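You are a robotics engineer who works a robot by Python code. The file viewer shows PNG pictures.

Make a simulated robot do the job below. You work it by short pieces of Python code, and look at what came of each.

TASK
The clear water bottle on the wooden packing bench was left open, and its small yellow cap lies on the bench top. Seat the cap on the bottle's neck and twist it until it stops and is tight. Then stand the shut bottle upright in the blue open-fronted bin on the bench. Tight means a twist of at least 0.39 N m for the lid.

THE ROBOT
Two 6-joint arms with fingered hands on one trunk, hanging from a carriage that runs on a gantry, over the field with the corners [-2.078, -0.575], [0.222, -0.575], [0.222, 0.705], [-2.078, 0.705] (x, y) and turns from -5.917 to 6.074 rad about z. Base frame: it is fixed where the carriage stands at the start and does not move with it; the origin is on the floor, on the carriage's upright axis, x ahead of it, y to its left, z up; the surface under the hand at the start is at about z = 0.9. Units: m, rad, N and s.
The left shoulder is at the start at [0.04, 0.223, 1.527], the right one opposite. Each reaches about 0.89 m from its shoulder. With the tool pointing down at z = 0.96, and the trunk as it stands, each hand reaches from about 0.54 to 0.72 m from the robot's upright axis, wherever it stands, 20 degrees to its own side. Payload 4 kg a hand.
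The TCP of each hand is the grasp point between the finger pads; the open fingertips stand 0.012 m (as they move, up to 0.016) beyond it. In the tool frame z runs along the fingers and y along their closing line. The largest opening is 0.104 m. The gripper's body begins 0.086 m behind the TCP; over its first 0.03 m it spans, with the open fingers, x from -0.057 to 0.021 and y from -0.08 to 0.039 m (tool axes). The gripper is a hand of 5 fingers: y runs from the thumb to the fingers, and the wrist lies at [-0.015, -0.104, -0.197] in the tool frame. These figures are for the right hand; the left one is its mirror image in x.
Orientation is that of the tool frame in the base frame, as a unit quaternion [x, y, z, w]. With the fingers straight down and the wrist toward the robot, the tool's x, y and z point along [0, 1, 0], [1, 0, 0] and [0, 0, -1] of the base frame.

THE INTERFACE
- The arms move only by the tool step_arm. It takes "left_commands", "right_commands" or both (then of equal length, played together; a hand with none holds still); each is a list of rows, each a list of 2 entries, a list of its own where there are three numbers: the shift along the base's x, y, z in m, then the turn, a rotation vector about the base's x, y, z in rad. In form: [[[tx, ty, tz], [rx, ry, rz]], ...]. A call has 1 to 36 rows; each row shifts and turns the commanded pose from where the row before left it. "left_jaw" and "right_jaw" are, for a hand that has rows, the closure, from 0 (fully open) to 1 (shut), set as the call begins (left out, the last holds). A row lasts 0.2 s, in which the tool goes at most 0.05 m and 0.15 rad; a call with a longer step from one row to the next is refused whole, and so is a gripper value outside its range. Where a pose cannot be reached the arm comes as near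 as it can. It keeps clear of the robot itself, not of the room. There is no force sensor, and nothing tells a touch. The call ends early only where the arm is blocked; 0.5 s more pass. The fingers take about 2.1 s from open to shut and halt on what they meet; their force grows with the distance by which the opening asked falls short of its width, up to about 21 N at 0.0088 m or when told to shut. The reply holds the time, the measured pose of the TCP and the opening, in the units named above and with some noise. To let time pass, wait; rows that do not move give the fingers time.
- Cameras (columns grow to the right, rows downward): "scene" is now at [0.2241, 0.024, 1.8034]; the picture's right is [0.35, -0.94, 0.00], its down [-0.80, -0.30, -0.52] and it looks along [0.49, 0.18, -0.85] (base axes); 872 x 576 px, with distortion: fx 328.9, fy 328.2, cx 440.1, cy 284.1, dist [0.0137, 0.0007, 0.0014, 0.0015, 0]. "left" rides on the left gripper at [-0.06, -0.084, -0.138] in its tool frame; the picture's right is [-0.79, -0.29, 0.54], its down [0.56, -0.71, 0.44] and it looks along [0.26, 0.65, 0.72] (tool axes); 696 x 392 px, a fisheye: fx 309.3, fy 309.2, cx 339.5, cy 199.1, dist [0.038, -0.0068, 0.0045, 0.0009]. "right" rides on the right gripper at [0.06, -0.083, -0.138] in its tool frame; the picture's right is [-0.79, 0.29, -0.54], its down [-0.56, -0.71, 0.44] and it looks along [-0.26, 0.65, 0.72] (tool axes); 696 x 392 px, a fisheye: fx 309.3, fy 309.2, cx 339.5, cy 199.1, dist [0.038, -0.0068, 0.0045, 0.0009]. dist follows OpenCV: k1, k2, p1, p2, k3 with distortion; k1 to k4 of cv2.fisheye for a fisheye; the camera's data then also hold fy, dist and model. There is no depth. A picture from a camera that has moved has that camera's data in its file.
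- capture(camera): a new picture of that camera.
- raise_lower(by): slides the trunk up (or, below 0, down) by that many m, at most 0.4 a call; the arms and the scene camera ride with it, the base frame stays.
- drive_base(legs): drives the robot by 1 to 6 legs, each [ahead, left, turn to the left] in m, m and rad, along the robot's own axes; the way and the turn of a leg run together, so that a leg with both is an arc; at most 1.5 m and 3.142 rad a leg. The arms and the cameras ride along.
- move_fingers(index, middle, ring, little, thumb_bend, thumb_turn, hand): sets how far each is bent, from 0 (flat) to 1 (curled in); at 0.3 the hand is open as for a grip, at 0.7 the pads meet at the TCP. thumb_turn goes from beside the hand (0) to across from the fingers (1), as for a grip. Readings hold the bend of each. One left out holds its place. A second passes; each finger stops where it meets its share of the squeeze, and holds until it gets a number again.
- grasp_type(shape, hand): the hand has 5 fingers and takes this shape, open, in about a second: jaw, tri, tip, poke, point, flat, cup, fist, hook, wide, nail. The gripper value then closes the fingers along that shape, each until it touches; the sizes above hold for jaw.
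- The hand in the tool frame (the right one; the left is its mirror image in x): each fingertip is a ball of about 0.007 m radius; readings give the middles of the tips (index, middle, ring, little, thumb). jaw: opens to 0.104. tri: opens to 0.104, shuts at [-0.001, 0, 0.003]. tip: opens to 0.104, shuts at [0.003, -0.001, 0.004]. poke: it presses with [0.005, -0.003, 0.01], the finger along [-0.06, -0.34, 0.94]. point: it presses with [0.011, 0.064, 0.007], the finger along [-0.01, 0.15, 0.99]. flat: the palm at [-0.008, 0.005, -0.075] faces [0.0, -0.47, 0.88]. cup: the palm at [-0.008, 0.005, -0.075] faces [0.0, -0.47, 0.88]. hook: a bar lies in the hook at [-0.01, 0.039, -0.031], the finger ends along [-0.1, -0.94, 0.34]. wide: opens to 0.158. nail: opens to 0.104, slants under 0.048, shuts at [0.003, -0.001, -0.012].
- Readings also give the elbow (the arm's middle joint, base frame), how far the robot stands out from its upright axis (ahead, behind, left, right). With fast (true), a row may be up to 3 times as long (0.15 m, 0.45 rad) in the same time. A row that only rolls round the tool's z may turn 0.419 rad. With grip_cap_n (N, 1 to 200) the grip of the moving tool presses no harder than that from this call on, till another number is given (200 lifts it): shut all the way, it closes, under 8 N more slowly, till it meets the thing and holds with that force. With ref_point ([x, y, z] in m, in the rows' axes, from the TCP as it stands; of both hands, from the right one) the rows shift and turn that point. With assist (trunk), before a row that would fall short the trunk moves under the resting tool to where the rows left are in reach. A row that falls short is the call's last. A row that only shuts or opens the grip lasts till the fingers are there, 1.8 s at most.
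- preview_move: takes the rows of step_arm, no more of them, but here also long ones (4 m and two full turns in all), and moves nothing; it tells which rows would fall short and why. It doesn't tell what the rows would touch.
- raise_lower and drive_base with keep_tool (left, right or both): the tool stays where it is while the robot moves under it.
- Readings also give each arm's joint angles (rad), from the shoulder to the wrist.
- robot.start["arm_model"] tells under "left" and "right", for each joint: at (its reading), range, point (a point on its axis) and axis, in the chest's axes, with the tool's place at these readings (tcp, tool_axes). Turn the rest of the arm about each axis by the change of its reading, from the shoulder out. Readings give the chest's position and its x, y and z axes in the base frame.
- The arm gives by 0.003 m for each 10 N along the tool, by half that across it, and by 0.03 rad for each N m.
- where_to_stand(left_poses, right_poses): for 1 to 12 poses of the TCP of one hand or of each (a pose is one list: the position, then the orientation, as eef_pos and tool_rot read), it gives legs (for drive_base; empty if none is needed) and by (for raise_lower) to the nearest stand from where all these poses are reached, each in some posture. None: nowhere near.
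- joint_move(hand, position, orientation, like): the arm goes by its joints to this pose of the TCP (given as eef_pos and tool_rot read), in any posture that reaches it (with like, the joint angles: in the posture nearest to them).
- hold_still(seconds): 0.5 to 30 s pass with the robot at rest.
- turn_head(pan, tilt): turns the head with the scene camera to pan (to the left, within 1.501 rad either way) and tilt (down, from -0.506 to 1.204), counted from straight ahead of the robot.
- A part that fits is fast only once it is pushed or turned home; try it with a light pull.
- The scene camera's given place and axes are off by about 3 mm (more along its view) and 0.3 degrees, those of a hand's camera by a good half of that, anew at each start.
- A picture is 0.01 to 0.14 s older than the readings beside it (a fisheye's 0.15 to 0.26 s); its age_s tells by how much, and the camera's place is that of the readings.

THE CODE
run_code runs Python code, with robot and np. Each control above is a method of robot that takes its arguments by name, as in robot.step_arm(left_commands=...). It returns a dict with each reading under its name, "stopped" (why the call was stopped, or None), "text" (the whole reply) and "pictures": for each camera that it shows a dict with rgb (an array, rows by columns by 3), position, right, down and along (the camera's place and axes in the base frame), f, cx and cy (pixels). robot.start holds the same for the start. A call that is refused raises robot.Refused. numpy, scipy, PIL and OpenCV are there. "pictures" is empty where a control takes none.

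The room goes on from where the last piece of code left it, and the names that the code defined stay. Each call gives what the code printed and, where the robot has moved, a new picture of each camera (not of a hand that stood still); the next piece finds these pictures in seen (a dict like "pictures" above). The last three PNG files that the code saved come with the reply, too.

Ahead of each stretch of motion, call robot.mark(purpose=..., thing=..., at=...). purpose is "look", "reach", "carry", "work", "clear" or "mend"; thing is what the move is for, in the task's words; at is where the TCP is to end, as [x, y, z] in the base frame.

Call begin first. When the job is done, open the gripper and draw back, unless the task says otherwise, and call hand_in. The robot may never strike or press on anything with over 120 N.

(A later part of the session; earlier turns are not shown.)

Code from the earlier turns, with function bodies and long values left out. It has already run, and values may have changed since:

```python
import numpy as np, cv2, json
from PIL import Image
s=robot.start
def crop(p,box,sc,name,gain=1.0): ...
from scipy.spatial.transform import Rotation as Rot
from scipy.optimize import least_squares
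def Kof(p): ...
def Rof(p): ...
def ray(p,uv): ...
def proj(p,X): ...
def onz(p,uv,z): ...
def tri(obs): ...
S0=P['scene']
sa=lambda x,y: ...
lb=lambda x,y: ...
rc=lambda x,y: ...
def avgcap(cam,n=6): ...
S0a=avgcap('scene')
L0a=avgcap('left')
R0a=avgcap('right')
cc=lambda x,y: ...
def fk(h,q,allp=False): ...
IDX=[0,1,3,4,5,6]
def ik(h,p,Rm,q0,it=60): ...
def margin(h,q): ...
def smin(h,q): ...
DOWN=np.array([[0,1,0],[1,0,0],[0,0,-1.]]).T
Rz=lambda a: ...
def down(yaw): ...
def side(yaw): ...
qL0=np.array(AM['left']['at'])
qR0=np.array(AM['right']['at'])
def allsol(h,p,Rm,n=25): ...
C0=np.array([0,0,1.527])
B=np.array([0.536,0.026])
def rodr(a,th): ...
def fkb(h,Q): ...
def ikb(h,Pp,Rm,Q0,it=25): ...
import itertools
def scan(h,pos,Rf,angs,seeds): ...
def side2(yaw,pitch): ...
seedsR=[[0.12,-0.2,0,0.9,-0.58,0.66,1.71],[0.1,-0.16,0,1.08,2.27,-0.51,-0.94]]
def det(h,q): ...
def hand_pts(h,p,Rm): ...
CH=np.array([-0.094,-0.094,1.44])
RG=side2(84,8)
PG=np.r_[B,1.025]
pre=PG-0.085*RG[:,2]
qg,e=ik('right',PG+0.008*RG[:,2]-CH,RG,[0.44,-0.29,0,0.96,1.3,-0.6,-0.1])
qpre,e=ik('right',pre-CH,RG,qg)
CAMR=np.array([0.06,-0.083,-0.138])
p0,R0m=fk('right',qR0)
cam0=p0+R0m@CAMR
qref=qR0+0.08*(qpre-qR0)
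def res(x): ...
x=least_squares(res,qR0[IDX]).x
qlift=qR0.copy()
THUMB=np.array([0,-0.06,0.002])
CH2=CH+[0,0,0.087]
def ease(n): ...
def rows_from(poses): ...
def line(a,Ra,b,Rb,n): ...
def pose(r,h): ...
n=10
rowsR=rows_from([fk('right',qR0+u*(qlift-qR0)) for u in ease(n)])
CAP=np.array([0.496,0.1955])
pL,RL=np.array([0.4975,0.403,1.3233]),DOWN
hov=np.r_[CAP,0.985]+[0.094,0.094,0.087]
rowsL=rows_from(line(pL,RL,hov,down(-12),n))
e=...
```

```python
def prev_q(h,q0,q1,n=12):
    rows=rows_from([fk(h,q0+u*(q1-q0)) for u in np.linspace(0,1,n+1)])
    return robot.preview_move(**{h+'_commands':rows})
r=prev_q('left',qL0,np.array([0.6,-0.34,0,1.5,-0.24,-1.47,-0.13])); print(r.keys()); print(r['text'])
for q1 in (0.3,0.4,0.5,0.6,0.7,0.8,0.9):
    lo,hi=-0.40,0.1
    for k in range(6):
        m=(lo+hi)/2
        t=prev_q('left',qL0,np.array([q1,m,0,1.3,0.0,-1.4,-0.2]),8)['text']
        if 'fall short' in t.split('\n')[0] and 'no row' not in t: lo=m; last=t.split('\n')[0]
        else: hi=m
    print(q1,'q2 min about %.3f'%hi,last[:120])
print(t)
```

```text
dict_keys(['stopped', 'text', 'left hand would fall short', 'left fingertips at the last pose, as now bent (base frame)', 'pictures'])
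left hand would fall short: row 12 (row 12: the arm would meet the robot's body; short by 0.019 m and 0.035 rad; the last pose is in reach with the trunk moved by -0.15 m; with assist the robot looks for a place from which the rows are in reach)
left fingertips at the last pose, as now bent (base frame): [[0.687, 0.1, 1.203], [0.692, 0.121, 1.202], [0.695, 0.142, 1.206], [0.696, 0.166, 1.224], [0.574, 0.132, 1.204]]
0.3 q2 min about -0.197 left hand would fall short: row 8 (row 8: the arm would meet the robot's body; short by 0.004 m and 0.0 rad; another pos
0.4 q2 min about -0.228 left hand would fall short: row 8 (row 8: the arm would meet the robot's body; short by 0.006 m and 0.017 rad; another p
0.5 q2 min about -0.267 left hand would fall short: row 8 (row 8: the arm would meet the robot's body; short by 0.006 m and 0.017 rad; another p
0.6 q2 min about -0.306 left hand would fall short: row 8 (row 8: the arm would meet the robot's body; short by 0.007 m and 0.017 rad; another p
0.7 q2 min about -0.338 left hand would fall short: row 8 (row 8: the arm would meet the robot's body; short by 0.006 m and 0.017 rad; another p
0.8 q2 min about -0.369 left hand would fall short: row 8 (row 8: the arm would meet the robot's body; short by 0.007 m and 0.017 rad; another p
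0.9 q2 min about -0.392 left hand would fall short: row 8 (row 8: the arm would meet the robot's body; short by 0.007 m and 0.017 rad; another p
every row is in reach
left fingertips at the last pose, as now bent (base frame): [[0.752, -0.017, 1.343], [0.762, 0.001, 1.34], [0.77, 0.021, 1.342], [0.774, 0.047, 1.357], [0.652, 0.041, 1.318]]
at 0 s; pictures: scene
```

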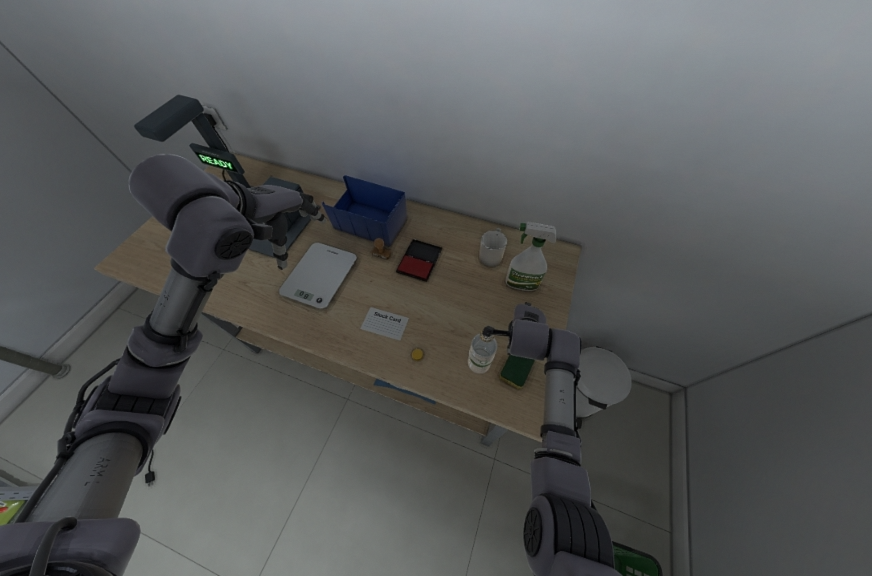

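```python
def body(Q): 
    Q=np.atleast_2d(Q); return Q[:,1]-np.interp(Q[:,0],[0,0.3,0.4,0.5,0.6,0.7,0.8,0.9,1.2],[-0.08,-0.187,-0.218,-0.257,-0.296,-0.328,-0.359,-0.382,-0.40])
print('start',body(qR0))
grid=np.array(list(itertools.product(np.arange(0.56,0.73,0.02),np.arange(0.06,0.181,0.02),np.arange(-0.40,-0.19,0.03))))
N=len(grid)
angsL=np.arange(-120,41,5); okL=[]
Q=np.tile([0.8,-0.1,0,1.2,0.5,-1.7,-1.0],(N,1))
for a in angsL:
    Qa,e,mg,sv=ikb('left',grid,np.tile(down(a),(N,1,1)),Q,18)
    okL.append((e<1e-3)&(mg>0.03)&(sv>0.035)&(body(Qa)>0.012))
okL=np.array(okL)
best=[[] for i in range(N)]
for p in (0,8,15):
    for y in (70,75,80,85,90,95,100,105,110):
        Rm=side2(y,p)
        Qa,e,mg,sv=ikb('right',grid+[0,0,-0.085]+0.008*Rm[:,2],np.tile(Rm,(N,1,1)),np.tile([0.5,-0.25,0,0.9,1.3,-0.7,-0.1],(N,1)),18)
        o=(e<1e-3)&(mg>0.03)&(sv>0.028)&(body(Qa)>0.012)
        for i in np.where(o)[0]: best[i].append((p,y,round(sv[i],3)))
out=[]
for i in range(N):
    if best[i] and okL[:,i].sum()>=17:
        a=angsL[okL[:,i]]; out.append((len(a),i,a.min(),a.max()))
for n_,i,a0,a1 in sorted(out,reverse=True)[:40]: print(grid[i],n_,a0,a1,[(p,int(y),float(v)) for p,y,v in best[i]])
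```

```text
start [0.0451]
[ 0.66  0.18 -0.22] 28 -95 40 [(15, 105, 0.034)]
[ 0.68  0.18 -0.19] 26 -85 40 [(8, 100, 0.033)]
[ 0.68  0.16 -0.19] 26 -85 40 [(0, 95, 0.042), (8, 100, 0.042), (15, 105, 0.034)]
[ 0.68  0.16 -0.22] 26 -85 40 [(15, 100, 0.038)]
[ 0.66  0.18 -0.19] 25 -80 40 [(8, 105, 0.039)]
[ 0.66  0.16 -0.22] 25 -100 20 [(0, 100, 0.028), (15, 105, 0.044)]
[ 0.7   0.16 -0.19] 24 -75 40 [(0, 90, 0.033), (8, 95, 0.035)]
[ 0.7   0.16 -0.22] 24 -75 40 [(8, 90, 0.033), (15, 95, 0.03)]
[ 0.7   0.14 -0.19] 24 -75 40 [(0, 90, 0.041), (8, 95, 0.043), (15, 95, 0.056), (15, 100, 0.037)]
[ 0.7   0.14 -0.22] 24 -75 40 [(0, 85, 0.034), (8, 90, 0.041), (15, 95, 0.04)]
[ 0.7   0.14 -0.25] 24 -75 40 [(8, 85, 0.034), (15, 90, 0.037)]
[ 0.7   0.14 -0.28] 24 -75 40 [(15, 85, 0.028)]
[ 0.66  0.16 -0.19] 23 -80 30 [(0, 100, 0.048), (0, 105, 0.029), (8, 105, 0.047), (15, 110, 0.039)]
[ 0.72  0.14 -0.19] 22 -65 40 [(0, 85, 0.031), (8, 90, 0.035), (15, 90, 0.049), (15, 95, 0.028)]
[ 0.72  0.14 -0.22] 22 -65 40 [(8, 85, 0.031), (15, 90, 0.03)]
[ 0.68  0.14 -0.19] 22 -85 20 [(0, 95, 0.048), (0, 100, 0.032), (8, 100, 0.049), (15, 100, 0.061), (15, 105, 0.043)]
[ 0.68  0.14 -0.22] 22 -85 20 [(0, 90, 0.043), (0, 95, 0.03), (8, 95, 0.048), (8, 100, 0.03), (15, 100, 0.046)]
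[ 0.66  0.14 -0.22] 22 -100 5 [(0, 95, 0.05), (0, 100, 0.037), (8, 100, 0.054), (8, 105, 0.036), (15, 105, 0.051)]
[ 0.72  0.12 -0.25] 21 -65 35 [(8, 80, 0.03), (15, 85, 0.034)]
[ 0.68  0.14 -0.25] 21 -85 15 [(15, 95, 0.045)]
[ 0.64  0.18 -0.19] 21 -65 35 [(8, 110, 0.043)]
[ 0.64  0.18 -0.22] 21 -75 25 [(15, 110, 0.039)]
[ 0.72  0.12 -0.19] 20 -65 30 [(0, 85, 0.038), (8, 85, 0.053), (8, 90, 0.043), (15, 90, 0.055), (15, 95, 0.038)]
[ 0.72  0.12 -0.22] 20 -65 30 [(0, 80, 0.029), (8, 85, 0.039), (15, 90, 0.039)]
[ 0.68  0.12 -0.19] 20 -90 5 [(0, 95, 0.053), (0, 100, 0.039), (8, 95, 0.066), (8, 100, 0.055), (8, 105, 0.035), (15, 100, 0.066), (15, 105, 0.05)]
[ 0.66  0.14 -0.19] 20 -85 10 [(0, 100, 0.053), (0, 105, 0.038), (8, 105, 0.054), (8, 110, 0.031), (15, 105, 0.065), (15, 110, 0.047)]
[ 0.66  0.14 -0.25] 20 -95 0 [(0, 95, 0.031), (8, 100, 0.035), (15, 100, 0.051), (15, 105, 0.03)]
[ 0.66  0.14 -0.28] 20 -95 0 [(8, 95, 0.029), (15, 100, 0.028)]
[ 0.66  0.12 -0.19] 20 -100 -5 [(0, 100, 0.058), (0, 105, 0.044), (8, 100, 0.071), (8, 105, 0.059), (8, 110, 0.039), (15, 105, 0.069), (15, 110, 0.053)]
[ 0.66  0.12 -0.22] 20 -100 -5 [(0, 95, 0.054), (0, 100, 0.043), (8, 100, 0.059), (8, 105, 0.043), (15, 100, 0.07), (15, 105, 0.057), (15, 110, 0.035)]
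[ 0.64  0.14 -0.28] 20 -105 -10 [(0, 95, 0.03), (8, 100, 0.036), (15, 105, 0.035)]
[ 0.64  0.14 -0.31] 20 -105 -10 [(15, 100, 0.03)]
[ 0.7   0.12 -0.19] 19 -75 15 [(0, 90, 0.046), (0, 95, 0.033), (8, 90, 0.061), (8, 95, 0.05), (8, 100, 0.029), (15, 95, 0.061), (15, 100, 0.045)]
[ 0.7   0.12 -0.22] 19 -75 15 [(0, 85, 0.04), (0, 90, 0.029), (8, 90, 0.047), (8, 95, 0.031), (15, 95, 0.047)]
[ 0.7   0.12 -0.25] 19 -75 15 [(0, 80, 0.03), (8, 85, 0.041), (15, 90, 0.044)]
[ 0.7   0.12 -0.28] 19 -75 15 [(8, 80, 0.03), (15, 85, 0.037)]
[ 0.68  0.12 -0.22] 19 -85 5 [(0, 90, 0.048), (0, 95, 0.037), (8, 95, 0.054), (8, 100, 0.038), (15, 95, 0.066), (15, 100, 0.053), (15, 105, 0.03)]
[ 0.66  0.12 -0.25] 19 -100 -10 [(0, 90, 0.048), (0, 95, 0.038), (8, 95, 0.055), (8, 100, 0.042), (15, 100, 0.057), (15, 105, 0.039)]
[ 0.64  0.16 -0.25] 19 -85 5 [(0, 100, 0.03), (8, 105, 0.032)]
[ 0.68  0.12 -0.25] 18 -85 0 [(0, 85, 0.04), (0, 90, 0.03), (8, 90, 0.049), (8, 95, 0.036), (15, 95, 0.051), (15, 100, 0.033)]
at 0 s; pictures: none, as the robot has not moved
```

```python
g=np.array([0.685,0.15,-0.195]); CH=np.r_[B,1.11]-g; print('chest',CH)
q=np.array([0.8,-0.1,0,1.2,0.5,-1.7,-1.0])
for y in range(45,-101,-10):
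    q1,e=ik('left',g,down(y),q)
    print(' L',y,np.round(q1,2),'e %.4f mg %.2f sv %.3f body %.3f'%(e,margin('left',q1),smin('left',q1),body(q1)[0]))
for p in (0,5,10):
  for y in (90,93,96,99,102):
    Rm=side2(y,p)
    q1,e=ik('right',g+[0,0,-0.085]+0.008*Rm[:,2],Rm,[0.7,-0.25,0,0.9,1.3,-0.7,-0.1])
    if e<1e-4: print(' R',p,y,np.round(q1,2),'sv %.3f body %.3f'%(smin('right',q1),body(q1)[0]))
RG=side2(97,5); PG=np.r_[B,1.025]; pre=PG-0.085*RG[:,2]
qpre,e=ik('right',pre-CH,RG,[0.7,-0.25,0,0.9,1.3,-0.7,-0.1]); print('pre',pre,qpre,e,smin('right',qpre),body(qpre))
qref=qR0+0.08*(qpre-qR0)
def res(x):
    q=qR0.copy(); q[IDX]=x; p,Rm=fk('right',q); d=p+Rm@CAMR-cam0
    return np.r_[100*(d[2]-0.055),20*(d[0]-0.01),20*(d[1]+0.02),(x-qref[IDX])*np.array([1,1,1,1,.5,1]),20*min(0,body(q)[0]-0.04)]
x=least_squares(res,qR0[IDX]).x; qlift=qR0.copy(); qlift[IDX]=x; print(qlift,body(qlift))
for u in np.linspace(0,1,6):
    p,Rm=fk('right',qR0+u*(qlift-qR0)); print(p+C0,'cam',p+C0+Rm@CAMR,'thumb',p+C0+Rm@THUMB,Rot.from_matrix(Rm@R0m.T).as_rotvec())
CH2=np.r_[CH[:2],1.527]
for u in np.linspace(0,1,11):
    q=qlift+(qpre-qlift)*u; p,Rm,pts,_=fk('right',q,True); hp=hand_pts('right',p+CH2,Rm)
    print('  %.2f'%u,p+CH2,'minz %.3f'%hp[:,2].min(),'dB %.3f'%(np.hypot(*(hp[:,:2]-B).T).min()-0.033),'body %.3f'%body(q)[0])
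p,Rm,pts,_=fk('right',qpre,True); print('arm pts at pre',pts+CH)
rowsR=rows_from([fk('right',qR0+u*(qlift-qR0)) for u in ease(n)])
YP=28
hov=np.r_[CAP,0.985]+(C0-CH); print('hov',hov)
rowsL=rows_from(line(pL,RL,hov,down(YP),n))
print(robot.preview_move(left_commands=rowsL,right_commands=rowsR)['text'])
for z in (0.985,0.91):
    q,e=ik('left',np.r_[CAP,z]-CH,down(YP),qL0); print(q,e,margin('left',q),smin('left',q),body(q))
```

```text
chest [-0.149 -0.124  1.305]
 L 45 [ 1.   -0.37  0.    1.04 -0.76 -1.66  0.83] e 0.0000 mg 0.03 sv 0.107 body 0.014
 L 35 [ 0.97 -0.36  0.    1.14 -0.68 -1.63  0.65] e 0.0000 mg 0.04 sv 0.116 body 0.021
 L 25 [ 0.94 -0.35  0.    1.21 -0.58 -1.61  0.47] e 0.0000 mg 0.05 sv 0.123 body 0.037
 L 15 [ 0.93 -0.32  0.    1.28 -0.46 -1.6   0.3 ] e 0.0000 mg 0.08 sv 0.129 body 0.061
 L 5 [ 0.92 -0.29  0.    1.32 -0.33 -1.61  0.14] e 0.0000 mg 0.11 sv 0.132 body 0.092
 L -5 [ 0.93 -0.25  0.    1.35 -0.19 -1.63 -0.01] e 0.0000 mg 0.15 sv 0.134 body 0.129
 L -15 [ 0.94 -0.21  0.    1.35 -0.05 -1.66 -0.15] e 0.0000 mg 0.19 sv 0.133 body 0.171
 L -25 [ 0.96 -0.17  0.    1.34  0.1  -1.69 -0.29] e 0.0000 mg 0.23 sv 0.129 body 0.214
 L -35 [ 0.98 -0.13  0.    1.31  0.24 -1.72 -0.42] e 0.0000 mg 0.27 sv 0.122 body 0.256
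 L -45 [ 1.02 -0.1   0.    1.25  0.36 -1.75 -0.56] e 0.0000 mg 0.26 sv 0.112 body 0.294
 L -55 [ 1.06 -0.07  0.    1.17  0.47 -1.78 -0.7 ] e 0.0000 mg 0.23 sv 0.100 body 0.326
 L -65 [ 1.12 -0.04  0.    1.06  0.56 -1.81 -0.85] e 0.0000 mg 0.20 sv 0.085 body 0.350
 L -75 [ 1.2  -0.03  0.    0.91  0.63 -1.84 -1.03] e 0.0000 mg 0.17 sv 0.067 body 0.368
 L -85 [ 1.3  -0.03  0.    0.69  0.66 -1.84 -1.22] e 0.0000 mg 0.17 sv 0.042 body 0.373
 L -95 [ 1.6  -0.03  0.    0.06  0.64 -1.68 -1.56] e 0.0066 mg 0.03 sv 0.025 body 0.370
 R 0 90 [ 0.71 -0.34  0.    0.91  1.22 -0.72  0.12] sv 0.048 body -0.015
 R 0 93 [ 0.76 -0.32  0.    0.84  1.29 -0.77  0.07] sv 0.042 body 0.025
 R 0 96 [ 0.82 -0.3   0.    0.73  1.37 -0.81  0.  ] sv 0.034 body 0.066
 R 0 99 [ 0.91 -0.27  0.    0.56  1.47 -0.86 -0.1 ] sv 0.018 body 0.112
 R 5 90 [ 0.69 -0.37  0.    0.97  1.04 -0.74  0.21] sv 0.057 body -0.043
 R 5 93 [ 0.74 -0.34  0.    0.91  1.11 -0.78  0.16] sv 0.052 body -0.005
 R 5 96 [ 0.79 -0.32  0.    0.82  1.19 -0.82  0.11] sv 0.045 body 0.035
 R 5 99 [ 0.86 -0.3   0.    0.71  1.27 -0.86  0.03] sv 0.034 body 0.075
 R 5 102 [ 0.97 -0.27  0.    0.51  1.39 -0.89 -0.1 ] sv 0.014 body 0.115
 R 10 90 [ 0.69 -0.39  0.    1.01  0.89 -0.77  0.28] sv 0.066 body -0.069
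 R 10 93 [ 0.73 -0.37  0.    0.95  0.96 -0.81  0.24] sv 0.061 body -0.031
 R 10 96 [ 0.78 -0.34  0.    0.88  1.03 -0.84  0.18] sv 0.054 body 0.007
 R 10 99 [ 0.83 -0.32  0.    0.79  1.11 -0.88  0.12] sv 0.045 body 0.045
 R 10 102 [ 0.91 -0.3   0.    0.67  1.19 -0.91  0.04] sv 0.032 body 0.084
pre [ 0.5463 -0.058   1.0324] [ 0.7695 -0.1644  0.      0.9357  1.2681 -0.9677  0.1673] 1.2377686981316868e-05 0.055664634327439656 [0.1851]
[ 0.4032 -0.1801  0.      1.2199  2.8977  0.7517 -2.7789] [0.0392]
[ 0.6214 -0.04    0.981 ] cam [0.5385 0.0215 1.1184] thumb [ 0.5614 -0.0397  0.9789] [0. 0. 0.]
[ 0.6297 -0.0421  0.9928] cam [0.543  0.018  1.1285] thumb [ 0.5699 -0.0392  0.988 ] [ 0.0353 -0.0465 -0.0413]
[ 0.6375 -0.0444  1.0053] cam [0.5468 0.0144 1.139 ] thumb [ 0.5781 -0.0389  0.9979] [ 0.0716 -0.0931 -0.081 ]
[ 0.6446 -0.0469  1.0185] cam [0.55   0.0105 1.15  ] thumb [ 0.586  -0.0388  1.0086] [ 0.109  -0.1397 -0.1192]
[ 0.6511 -0.0496  1.0323] cam [0.5525 0.0063 1.1615] thumb [ 0.5933 -0.039   1.02  ] [ 0.1475 -0.1862 -0.1558]
[ 0.6569 -0.0524  1.0468] cam [0.5542 0.002  1.1733] thumb [ 0.6002 -0.0393  1.0322] [ 0.187  -0.2327 -0.1906]
  0.00 [ 0.5079 -0.1764  1.0468] minz 1.010 dB 0.151 body 0.039
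  0.10 [ 0.5513 -0.1885  1.0802] minz 1.026 dB 0.135 body 0.055
  0.20 [ 0.586  -0.1919  1.121 ] minz 1.051 dB 0.130 body 0.071
  0.30 [ 0.61   -0.1853  1.1646] minz 1.083 dB 0.125 body 0.087
  0.40 [ 0.6226 -0.1694  1.2055] minz 1.118 dB 0.113 body 0.103
  0.50 [ 0.6242 -0.1466  1.2393] minz 1.150 dB 0.093 body 0.118
  0.60 [ 0.6166 -0.1207  1.2627] minz 1.173 dB 0.068 body 0.133
  0.70 [ 0.6024 -0.0957  1.2746] minz 1.187 dB 0.048 body 0.146
  0.80 [ 0.5842 -0.0755  1.2758] minz 1.192 dB 0.042 body 0.159
  0.90 [ 0.5649 -0.0625  1.2682] minz 1.192 dB 0.051 body 0.172
  1.00 [ 0.5463 -0.058   1.2544] minz 1.193 dB 0.066 body 0.185
arm pts at pre [[-0.109  -0.2764  1.305 ]
 [-0.109  -0.347   1.305 ]
 [-0.0381 -0.3301  1.2318]
 [ 0.1489 -0.2906  1.0822]
 [ 0.2502 -0.2771  1.0663]
 [ 0.4668 -0.2671  1.0347]
 [ 0.4943 -0.2196  1.0308]]
hov [0.645  0.3195 1.207 ]
every row is in reach
left fingertips at the last pose, as now bent (base frame): [[0.701, 0.337, 1.204], [0.692, 0.356, 1.203], [0.682, 0.375, 1.207], [0.668, 0.394, 1.225], [0.593, 0.292, 1.205]]
right fingertips at the last pose, as now bent (base frame): [[0.715, -0.054, 1.058], [0.712, -0.074, 1.053], [0.708, -0.095, 1.053], [0.695, -0.12, 1.065], [0.601, -0.04, 1.032]]
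[ 0.6344  0.0018  0.      1.4341 -0.2858 -1.4852  0.4267] 1.274248773641073e-07 0.40320768417663233 0.1420415794539139 [0.3088]
[ 0.5543  0.0021  0.      1.3131 -0.2962 -1.2925  0.4853] 1.4014929504024894e-06 0.40349904880400705 0.13284908814670388 [0.2802]
at 0 s; pictures: scene
```

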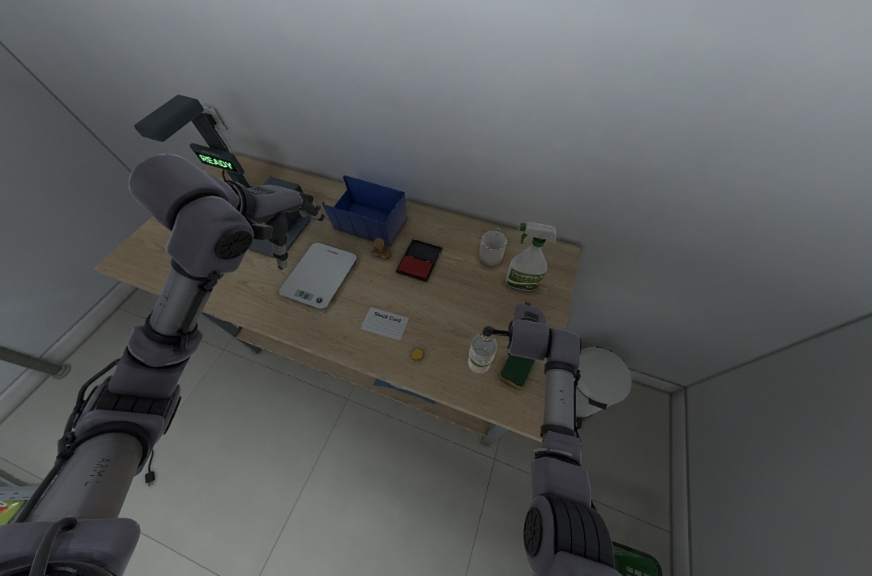

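```python
def res(x):
    q=qR0.copy(); q[IDX]=x; p,Rm=fk('right',q); d=p+Rm@CAMR-cam0
    return np.r_[100*(d[2]-0.055),20*(d[0]-0.01),20*(d[1]+0.02),(x-qref[IDX])*np.array([1,1,1,1,.5,1]),20*min(0,body(q)[0]-0.04),20*max(0,q[4]-2.76)]
x=least_squares(res,qR0[IDX]).x; qlift=qR0.copy(); qlift[IDX]=x; print(qlift,body(qlift))
for u in np.linspace(0,1,6):
    p,Rm=fk('right',qR0+u*(qlift-qR0)); print(p+C0,'cam',p+C0+Rm@CAMR,'thumb',p+C0+Rm@THUMB)
n=8
rowsR=rows_from([fk('right',qR0+u*(qlift-qR0)) for u in ease(n)])
rowsL=rows_from(line(pL,RL,hov,down(YP),n))
t=robot.preview_move(left_commands=rowsL,right_commands=rowsR)['text']; print(t)
LOG=[]
def show(r,keys=('eef_pos','tool_rot','gripper_width','joint angles')):
    LOG.append(r)
    print('t',r.get('t'),'stopped',r['stopped'],'chest',r.get('chest position'),r.get('robot x, y, heading'))
    for h in('left','right'):
        print(' ',h,*[r.get(h+'_'+k) for k in keys])
if t.startswith('every'):
    robot.mark(purpose='reach',thing='yellow cap (left hand); right hand lifts off the bottle to grip it from the side',at=[0.496,0.196,0.985])
    r=robot.step_arm(left_commands=rowsL,right_commands=rowsR); show(r); print(r['text'])
```

```text
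[ 0.454  -0.201   0.      1.2374  2.7606  1.0672 -2.8643] [0.0381]
[ 0.6214 -0.04    0.981 ] cam [0.5385 0.0215 1.1184] thumb [ 0.5614 -0.0397  0.9789]
[ 0.6239 -0.0471  0.9921] cam [0.5429 0.0177 1.1291] thumb [ 0.5639 -0.0449  0.9899]
[ 0.6259 -0.0545  1.0033] cam [0.547  0.0138 1.1399] thumb [ 0.566  -0.0503  1.0011]
[ 0.6273 -0.062   1.0148] cam [0.5506 0.0097 1.1509] thumb [ 0.5676 -0.0557  1.0124]
[ 0.6282 -0.0697  1.0264] cam [0.5539 0.0054 1.162 ] thumb [ 0.5688 -0.0611  1.0239]
[ 0.6285 -0.0774  1.0382] cam [0.5568 0.0009 1.1733] thumb [ 0.5695 -0.0666  1.0354]
every row is in reach
left fingertips at the last pose, as now bent (base frame): [[0.701, 0.337, 1.204], [0.692, 0.356, 1.203], [0.682, 0.375, 1.207], [0.667, 0.394, 1.225], [0.593, 0.292, 1.205]]
right fingertips at the last pose, as now bent (base frame): [[0.688, -0.077, 1.036], [0.685, -0.098, 1.035], [0.681, -0.119, 1.04], [0.673, -0.141, 1.058], [0.571, -0.067, 1.035]]
t 2.1 stopped None chest [-0.0004, 0.0003, 1.5271] [0.0, -0.0045, -0.002]
  left [0.6445, 0.3193, 1.2075] [0.515, 0.857, -0.001, -0.002] 0.1038 [0.637, 0.0, 0.0, 1.431, -0.288, -1.489, 0.426]
  right [0.6278, -0.0762, 1.0382] [0.769, 0.639, -0.007, 0.013] 0.1039 [0.454, -0.201, 0.0, 1.236, 2.765, 1.065, -2.861]
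t: 2.1
left_eef_pos: [0.6445, 0.3193, 1.2075]
left_tool_rot: [0.515, 0.857, -0.001, -0.002]
left_gripper_width: 0.1038
left_shape: jaw
left_bend: [0.3, 0.3, 0.3, 0.3, 0.3, 0.98]
left_fingertips: [[-0.011, 0.0577, 0.0031], [0.0104, 0.0587, 0.0044], [0.031, 0.0598, 0.0001], [0.0555, 0.0543, -0.0173], [-0.0003, -0.0594, 0.0021]]
left_joint angles: [0.637, 0.0, 0.0, 1.431, -0.288, -1.489, 0.426]
left_elbow: [0.2704, 0.2227, 1.2684]
right_eef_pos: [0.6278, -0.0762, 1.0382]
right_tool_rot: [0.769, 0.639, -0.007, 0.013]
right_gripper_width: 0.1039
right_shape: jaw
right_bend: [0.3, 0.3, 0.3, 0.3, 0.3, 0.98]
right_fingertips: [[0.0112, 0.0584, 0.0031], [-0.0102, 0.0588, 0.004], [-0.0315, 0.0597, 0.0001], [-0.0548, 0.0548, -0.0174], [-0.0008, -0.0587, 0.0025]]
right_joint angles: [0.454, -0.201, 0.0, 1.236, 2.765, 1.065, -2.861]
right_elbow: [0.2157, -0.1551, 1.2356]
left joints allow a turn about the tool's z of: [1.92, -1.571]
right joints allow a turn about the tool's z of: [0.175, 0.0]
trunk travel left (down, up): [-0.7, 0.1]
robot x, y, heading: [0.0, -0.0045, -0.002]
stands out: [0.712, 0.094, 0.404, 0.288]
chest position: [-0.0004, 0.0003, 1.5271]
chest axes: [[1.0, 0.0, 0.0], [0.0, 1.0, 0.0001], [0.0, -0.0001, 1.0]]
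head pan, tilt: [0.36, 1.019]
at 2 s; pictures: scene, right, left
```

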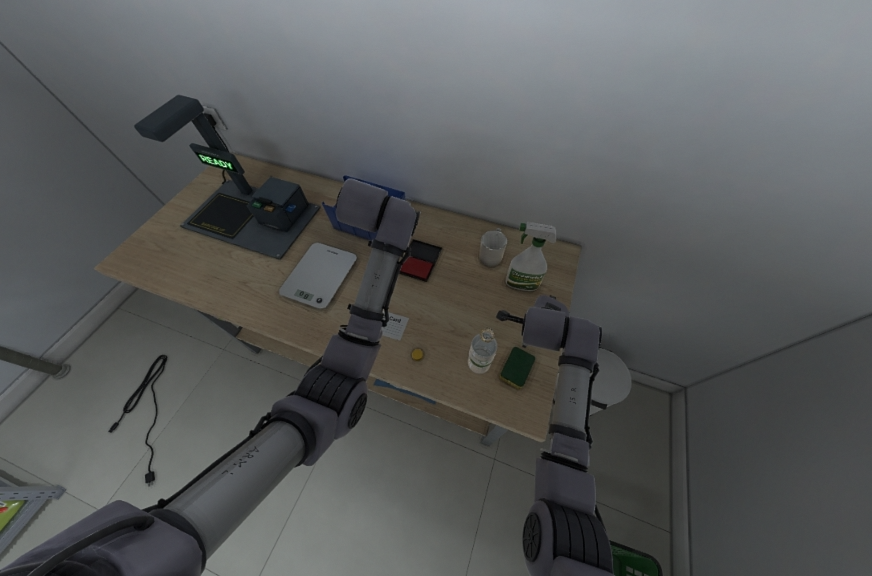

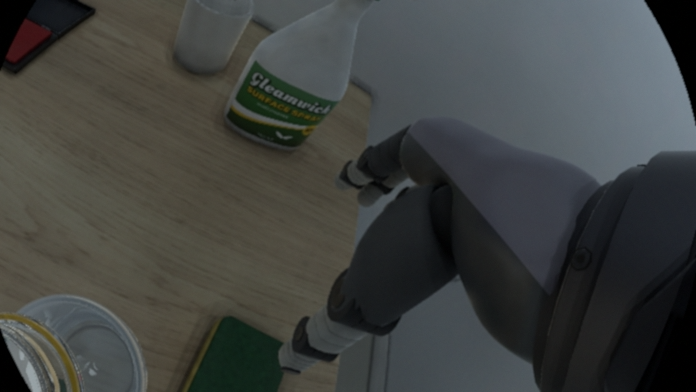

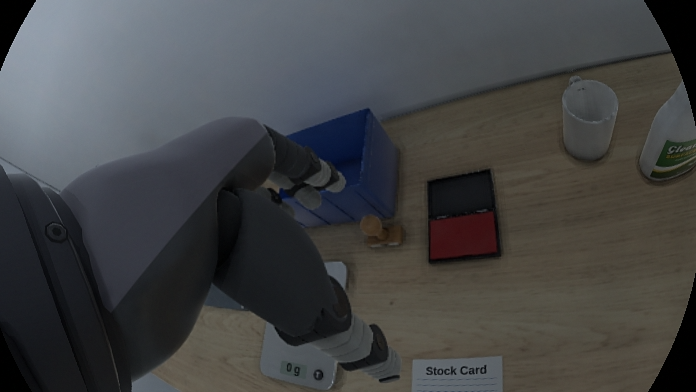

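```python
def grab(cams=('scene','left','right'),n=5): return {c:avgcap(c,n) for c in cams}
V=[{'scene':S0a,'left':L0a,'right':R0a,'r':s}]
v=grab(); v['r']=r; V.append(v)
robot.mark(purpose='reach',thing='yellow cap and water bottle',at=[0.496,0.196,1.207])
r=robot.drive_base(legs=[[-0.149,-0.124,0.0]]); show(r); print(r['chest axes'])
v=grab(); v['r']=r; V.append(v)
def camtool(v,h):
    p,Rm=pose(v['r'],h); c=v[h]
    return Rm.T@(c['position']-p), Rot.from_matrix(Rm.T@Rof(c)).as_rotvec()
for v in V:
    for h in('left','right'): print(h,*camtool(v,h))
```

```text
t 3.9 stopped None chest [-0.1505, -0.1234, 1.5274] [-0.1521, -0.1243, -0.0]
  left [0.4941, 0.1943, 1.2074] [0.515, 0.857, 0.0, -0.001] 0.1038 [0.635, 0.002, 0.0, 1.435, -0.288, -1.487, 0.426]
  right [0.4771, -0.2011, 1.0381] [0.769, 0.639, -0.007, 0.013] 0.1039 [0.454, -0.201, 0.0, 1.236, 2.765, 1.065, -2.862]
[[1.0, -0.0018, -0.0001], [0.0018, 1.0, -0.0001], [0.0001, 0.0001, 1.0]]
left [-0.06   -0.0845 -0.1396] [-0.6096 -0.8305 -2.4566]
right [ 0.0587 -0.0853 -0.14  ] [-0.6114  0.8312  2.4574]
left [-0.0607 -0.0829 -0.1404] [-0.6107 -0.8302 -2.4585]
right [ 0.0579 -0.0829 -0.1382] [-0.6105  0.8294  2.4563]
left [-0.0595 -0.0821 -0.1388] [-0.6117 -0.8259 -2.4564]
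right [ 0.0591 -0.0839 -0.1374] [-0.6106  0.8313  2.4592]
at 4 s; pictures: scene, right, left
```

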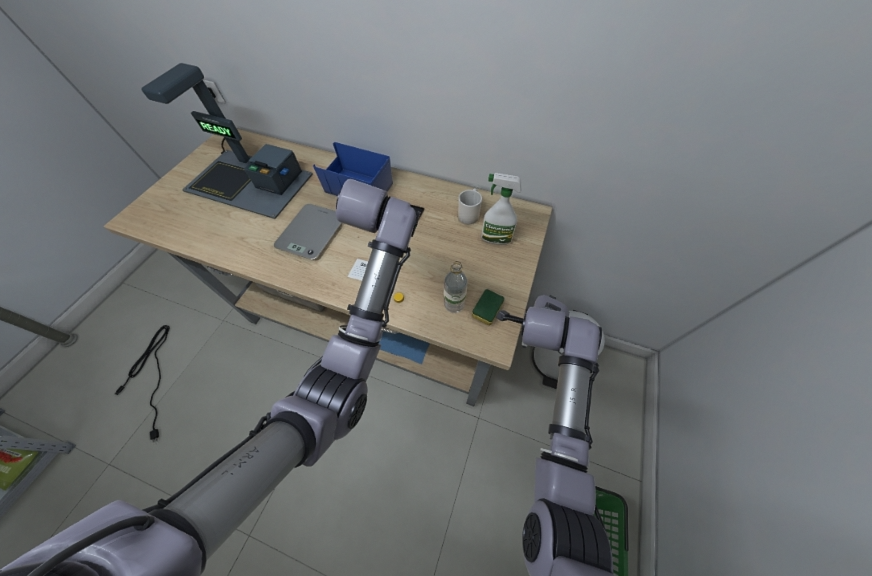

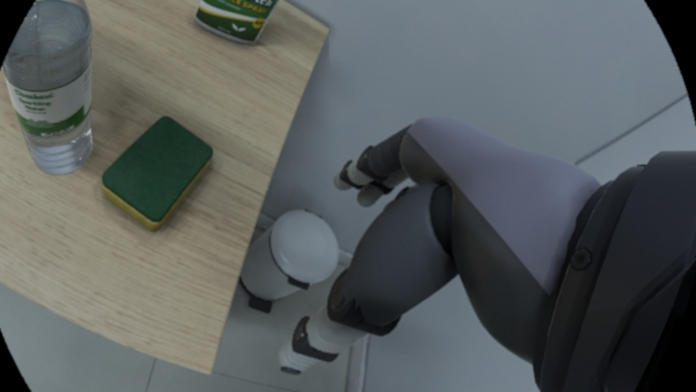

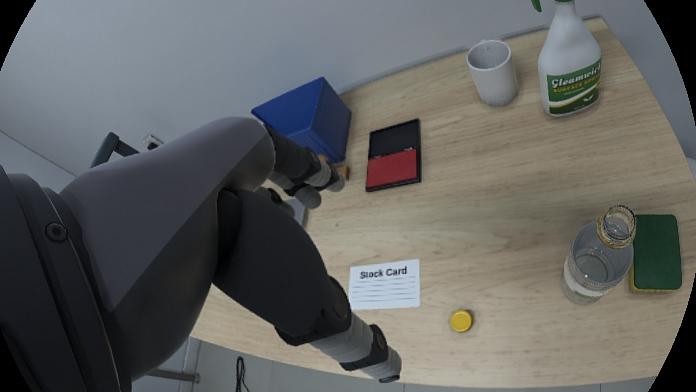

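```python
quat=lambda Rm:[float(x) for x in Rot.from_matrix(Rm).as_quat()]
robot.mark(purpose='reach',thing='water bottle',at=[0.536,0.026,1.025])
tp=pre+[0,0,1.527-CH[2]]
r=robot.joint_move(hand='right',position=[float(x) for x in tp],orientation=quat(RG),like=[float(x) for x in qpre]); show(r); print(tp,quat(RG),qpre)
v=grab(); v['r']=r; V.append(v)
for h in('left','right'): print(h,*camtool(v,h), v[h]['position'],V[-2][h]['position'])
```

```text
t 7.8 stopped None chest [-0.1509, -0.1237, 1.5269] [-0.1526, -0.1246, -0.0]
  left [0.4936, 0.1941, 1.2074] [0.515, 0.857, 0.0, -0.001] 0.1038 [0.635, 0.002, 0.0, 1.435, -0.288, -1.489, 0.426]
  right [0.545, -0.0594, 1.2543] [0.488, 0.551, 0.449, -0.507] 0.104 [0.78, -0.164, 0.0, 0.918, 1.278, -0.963, 0.157]
[ 0.5463 -0.058   1.2544] [0.48853474446549494, 0.5521880792120222, 0.44765961594436887, -0.5059871509027783] [ 0.7695 -0.1644  0.      0.9357  1.2681 -0.9677  0.1673]
left [-0.0595 -0.082  -0.1388] [-0.6117 -0.826  -2.4565] [0.4494 0.1029 1.3462] [0.4498 0.1031 1.3462]
right [ 0.0602 -0.0835 -0.1377] [-0.6136  0.8282  2.4562] [ 0.4781 -0.2007  1.3257] [ 0.4046 -0.1237  1.1729]
at 8 s; pictures: scene, right
```

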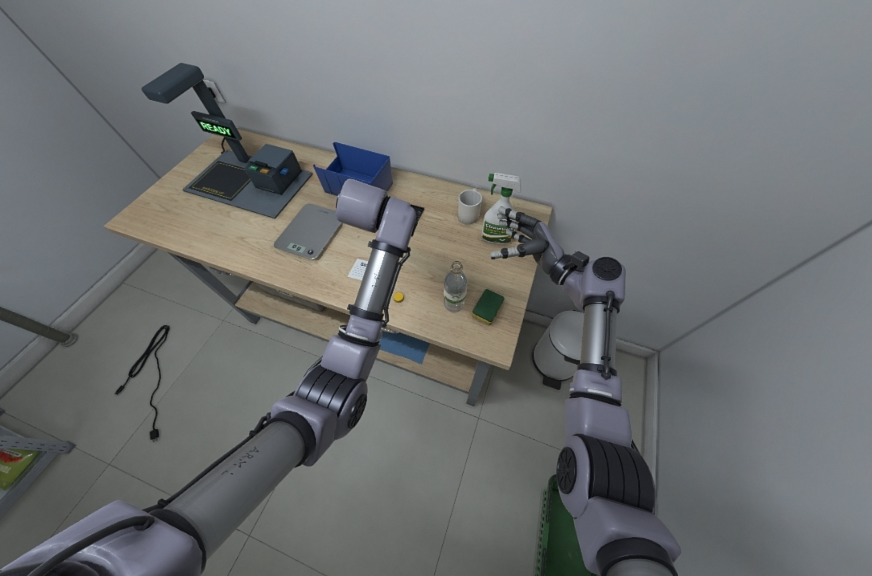

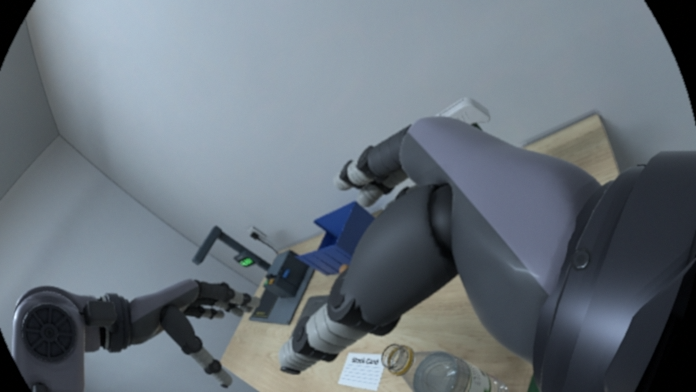

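```python
robot.mark(purpose='reach',thing='yellow cap and water bottle',at=[0.496,0.196,0.985])
r=robot.grasp_type(shape='tri',hand='left'); print(r['left_fingertips'],r['left_bend'],r['left_gripper_width'])
r=robot.raise_lower(by=-0.222); show(r); print(r['left_fingertips'])
v=grab(); v['r']=r; V.append(v)
for h in('left','right'): print(h,*camtool(v,h), v[h]['position'])
crop(v['left'],(0,0,696,392),2,'a.png',1.3)
crop(v['right'],(0,0,696,392),2,'b.png',1.3)
```

```text
[[-0.011, 0.0577, 0.0031], [0.0104, 0.0587, 0.0044], [0.0262, -0.0075, -0.0528], [0.0421, -0.011, -0.0579], [-0.0003, -0.0594, 0.0021]] [0.3, 0.3, 0.93, 0.93, 0.3, 0.98] 0.1039
t 12.0 stopped None chest [-0.1514, -0.1246, 1.3068] [-0.1526, -0.1246, -0.0]
  left [0.4934, 0.1942, 0.9855] [0.515, 0.857, 0.0, -0.001] 0.1039 [0.634, 0.002, 0.0, 1.435, -0.288, -1.487, 0.426]
  right [0.5449, -0.0579, 1.0326] [0.487, 0.553, 0.449, -0.505] 0.104 [0.78, -0.162, 0.0, 0.913, 1.283, -0.962, 0.148]
[[-0.011, 0.0577, 0.0031], [0.0104, 0.0587, 0.0044], [0.0261, -0.0067, -0.0555], [0.0422, -0.0104, -0.0619], [-0.0005, -0.0602, 0.0022]]
left [-0.0594 -0.0828 -0.1403] [-0.6106 -0.8277 -2.4557] [0.4484 0.1027 1.1258]
right [ 0.0602 -0.0829 -0.1394] [-0.6112  0.8312  2.4598] [ 0.4786 -0.2007  1.1042]
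at 12 s; pictures: scene, right, left, a.png, b.png
```

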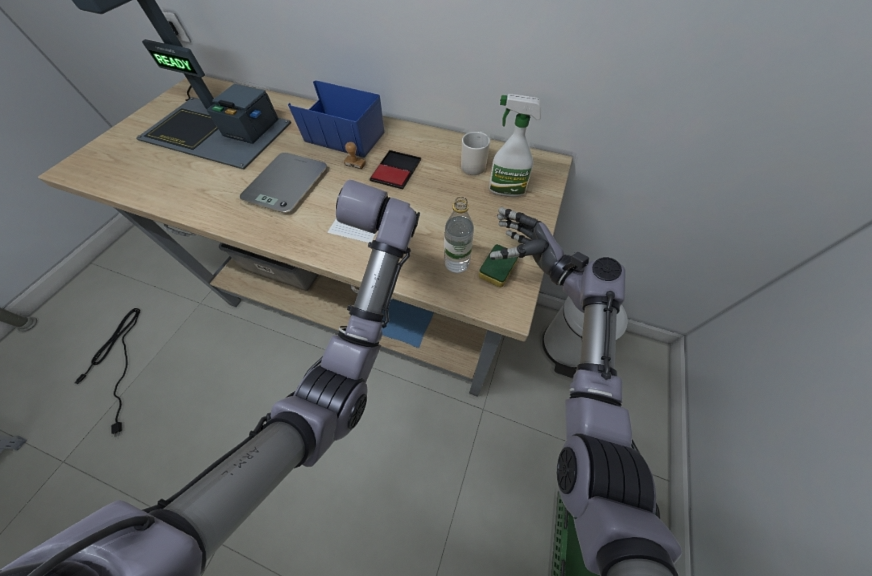

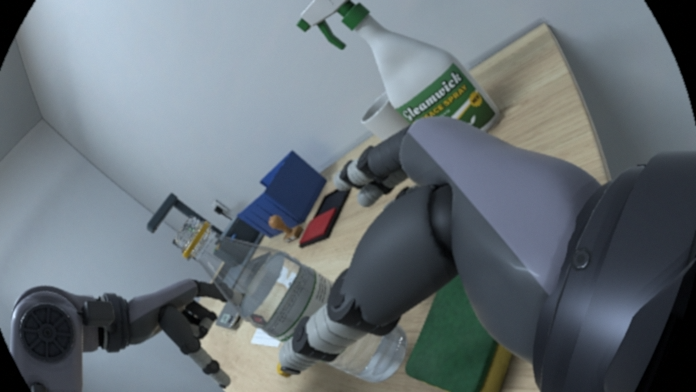

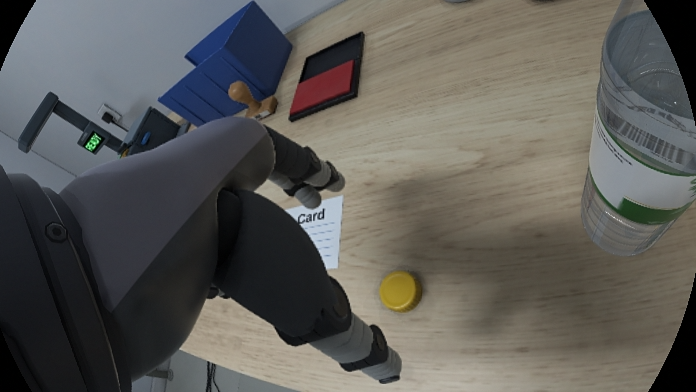

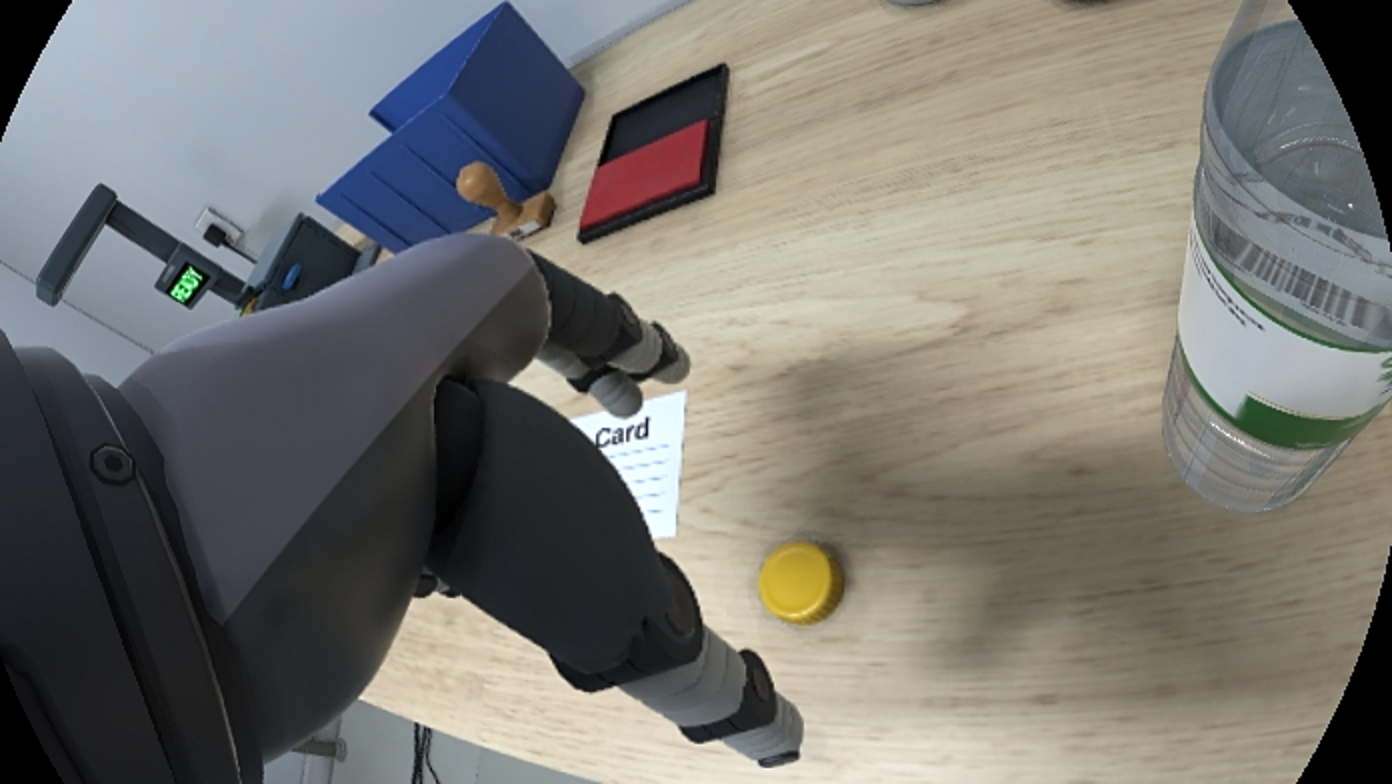

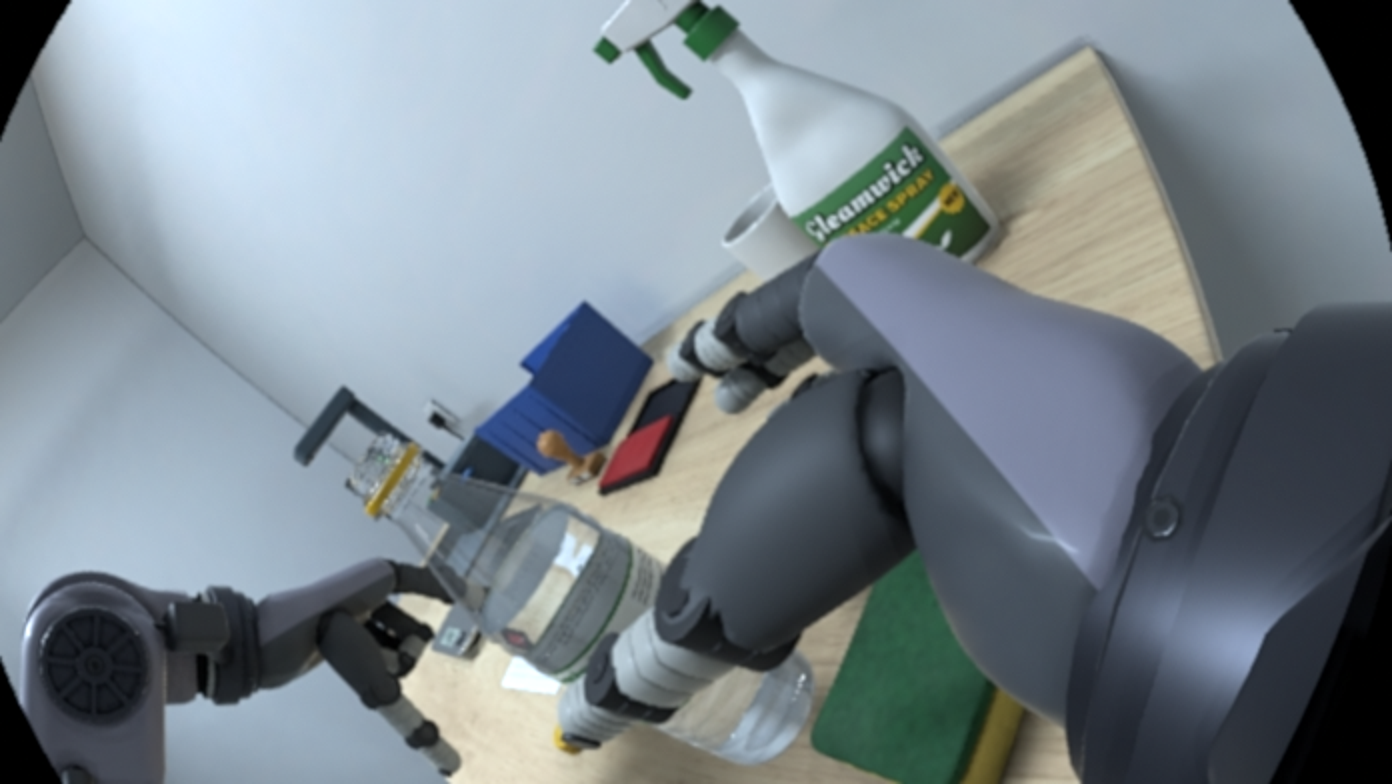

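```python
def sample(p,X):
    sh=X.shape[:-1]; uv=proj(p,X.reshape(-1,3)).reshape(*sh,2).astype(np.float32)
    return cv2.remap(p['rgb'].astype(np.float32),uv[...,0],uv[...,1],cv2.INTER_CUBIC,borderValue=0)
def ortho(p,z,x0=0.40,x1=0.90,y0=-0.17,y1=0.50,res=0.001):
    xs=np.arange(x1,x0,-res); ys=np.arange(y1,y0,-res)
    X=np.stack(np.meshgrid(xs,ys,indexing='ij')+(np.full((len(xs),len(ys)),z),),-1) if isinstance(np.meshgrid(xs,ys),tuple) else np.stack(np.meshgrid(xs,ys,indexing='ij')+[np.full((len(xs),len(ys)),z)],-1)
    return sample(p,X),X
def save(im,name,gain=1): Image.fromarray(np.clip(im*gain,0,255).astype(np.uint8)).save(name)
views=[(0,'left'),(1,'left'),(2,'left'),(4,'left'),(0,'right'),(1,'right'),(2,'right'),(4,'right'),(0,'scene'),(2,'scene'),(4,'scene'),(3,'right')]
O={k:ortho(V[k[0]][k[1]],0.9)[0] for k in views}; XO=ortho(S0,0.9)[1]
def nrm(im): return im*(150/np.percentile(im[im.sum(2)>0],80))
rows_=[np.concatenate([nrm(O[k]) for k in views[i:i+4]],1) for i in(0,4,8)]
save(cv2.resize(np.concatenate(rows_,0),None,fx=0.7,fy=0.7,interpolation=cv2.INTER_AREA),'a.png')
```

```text
at 12 s; pictures: a.png
```

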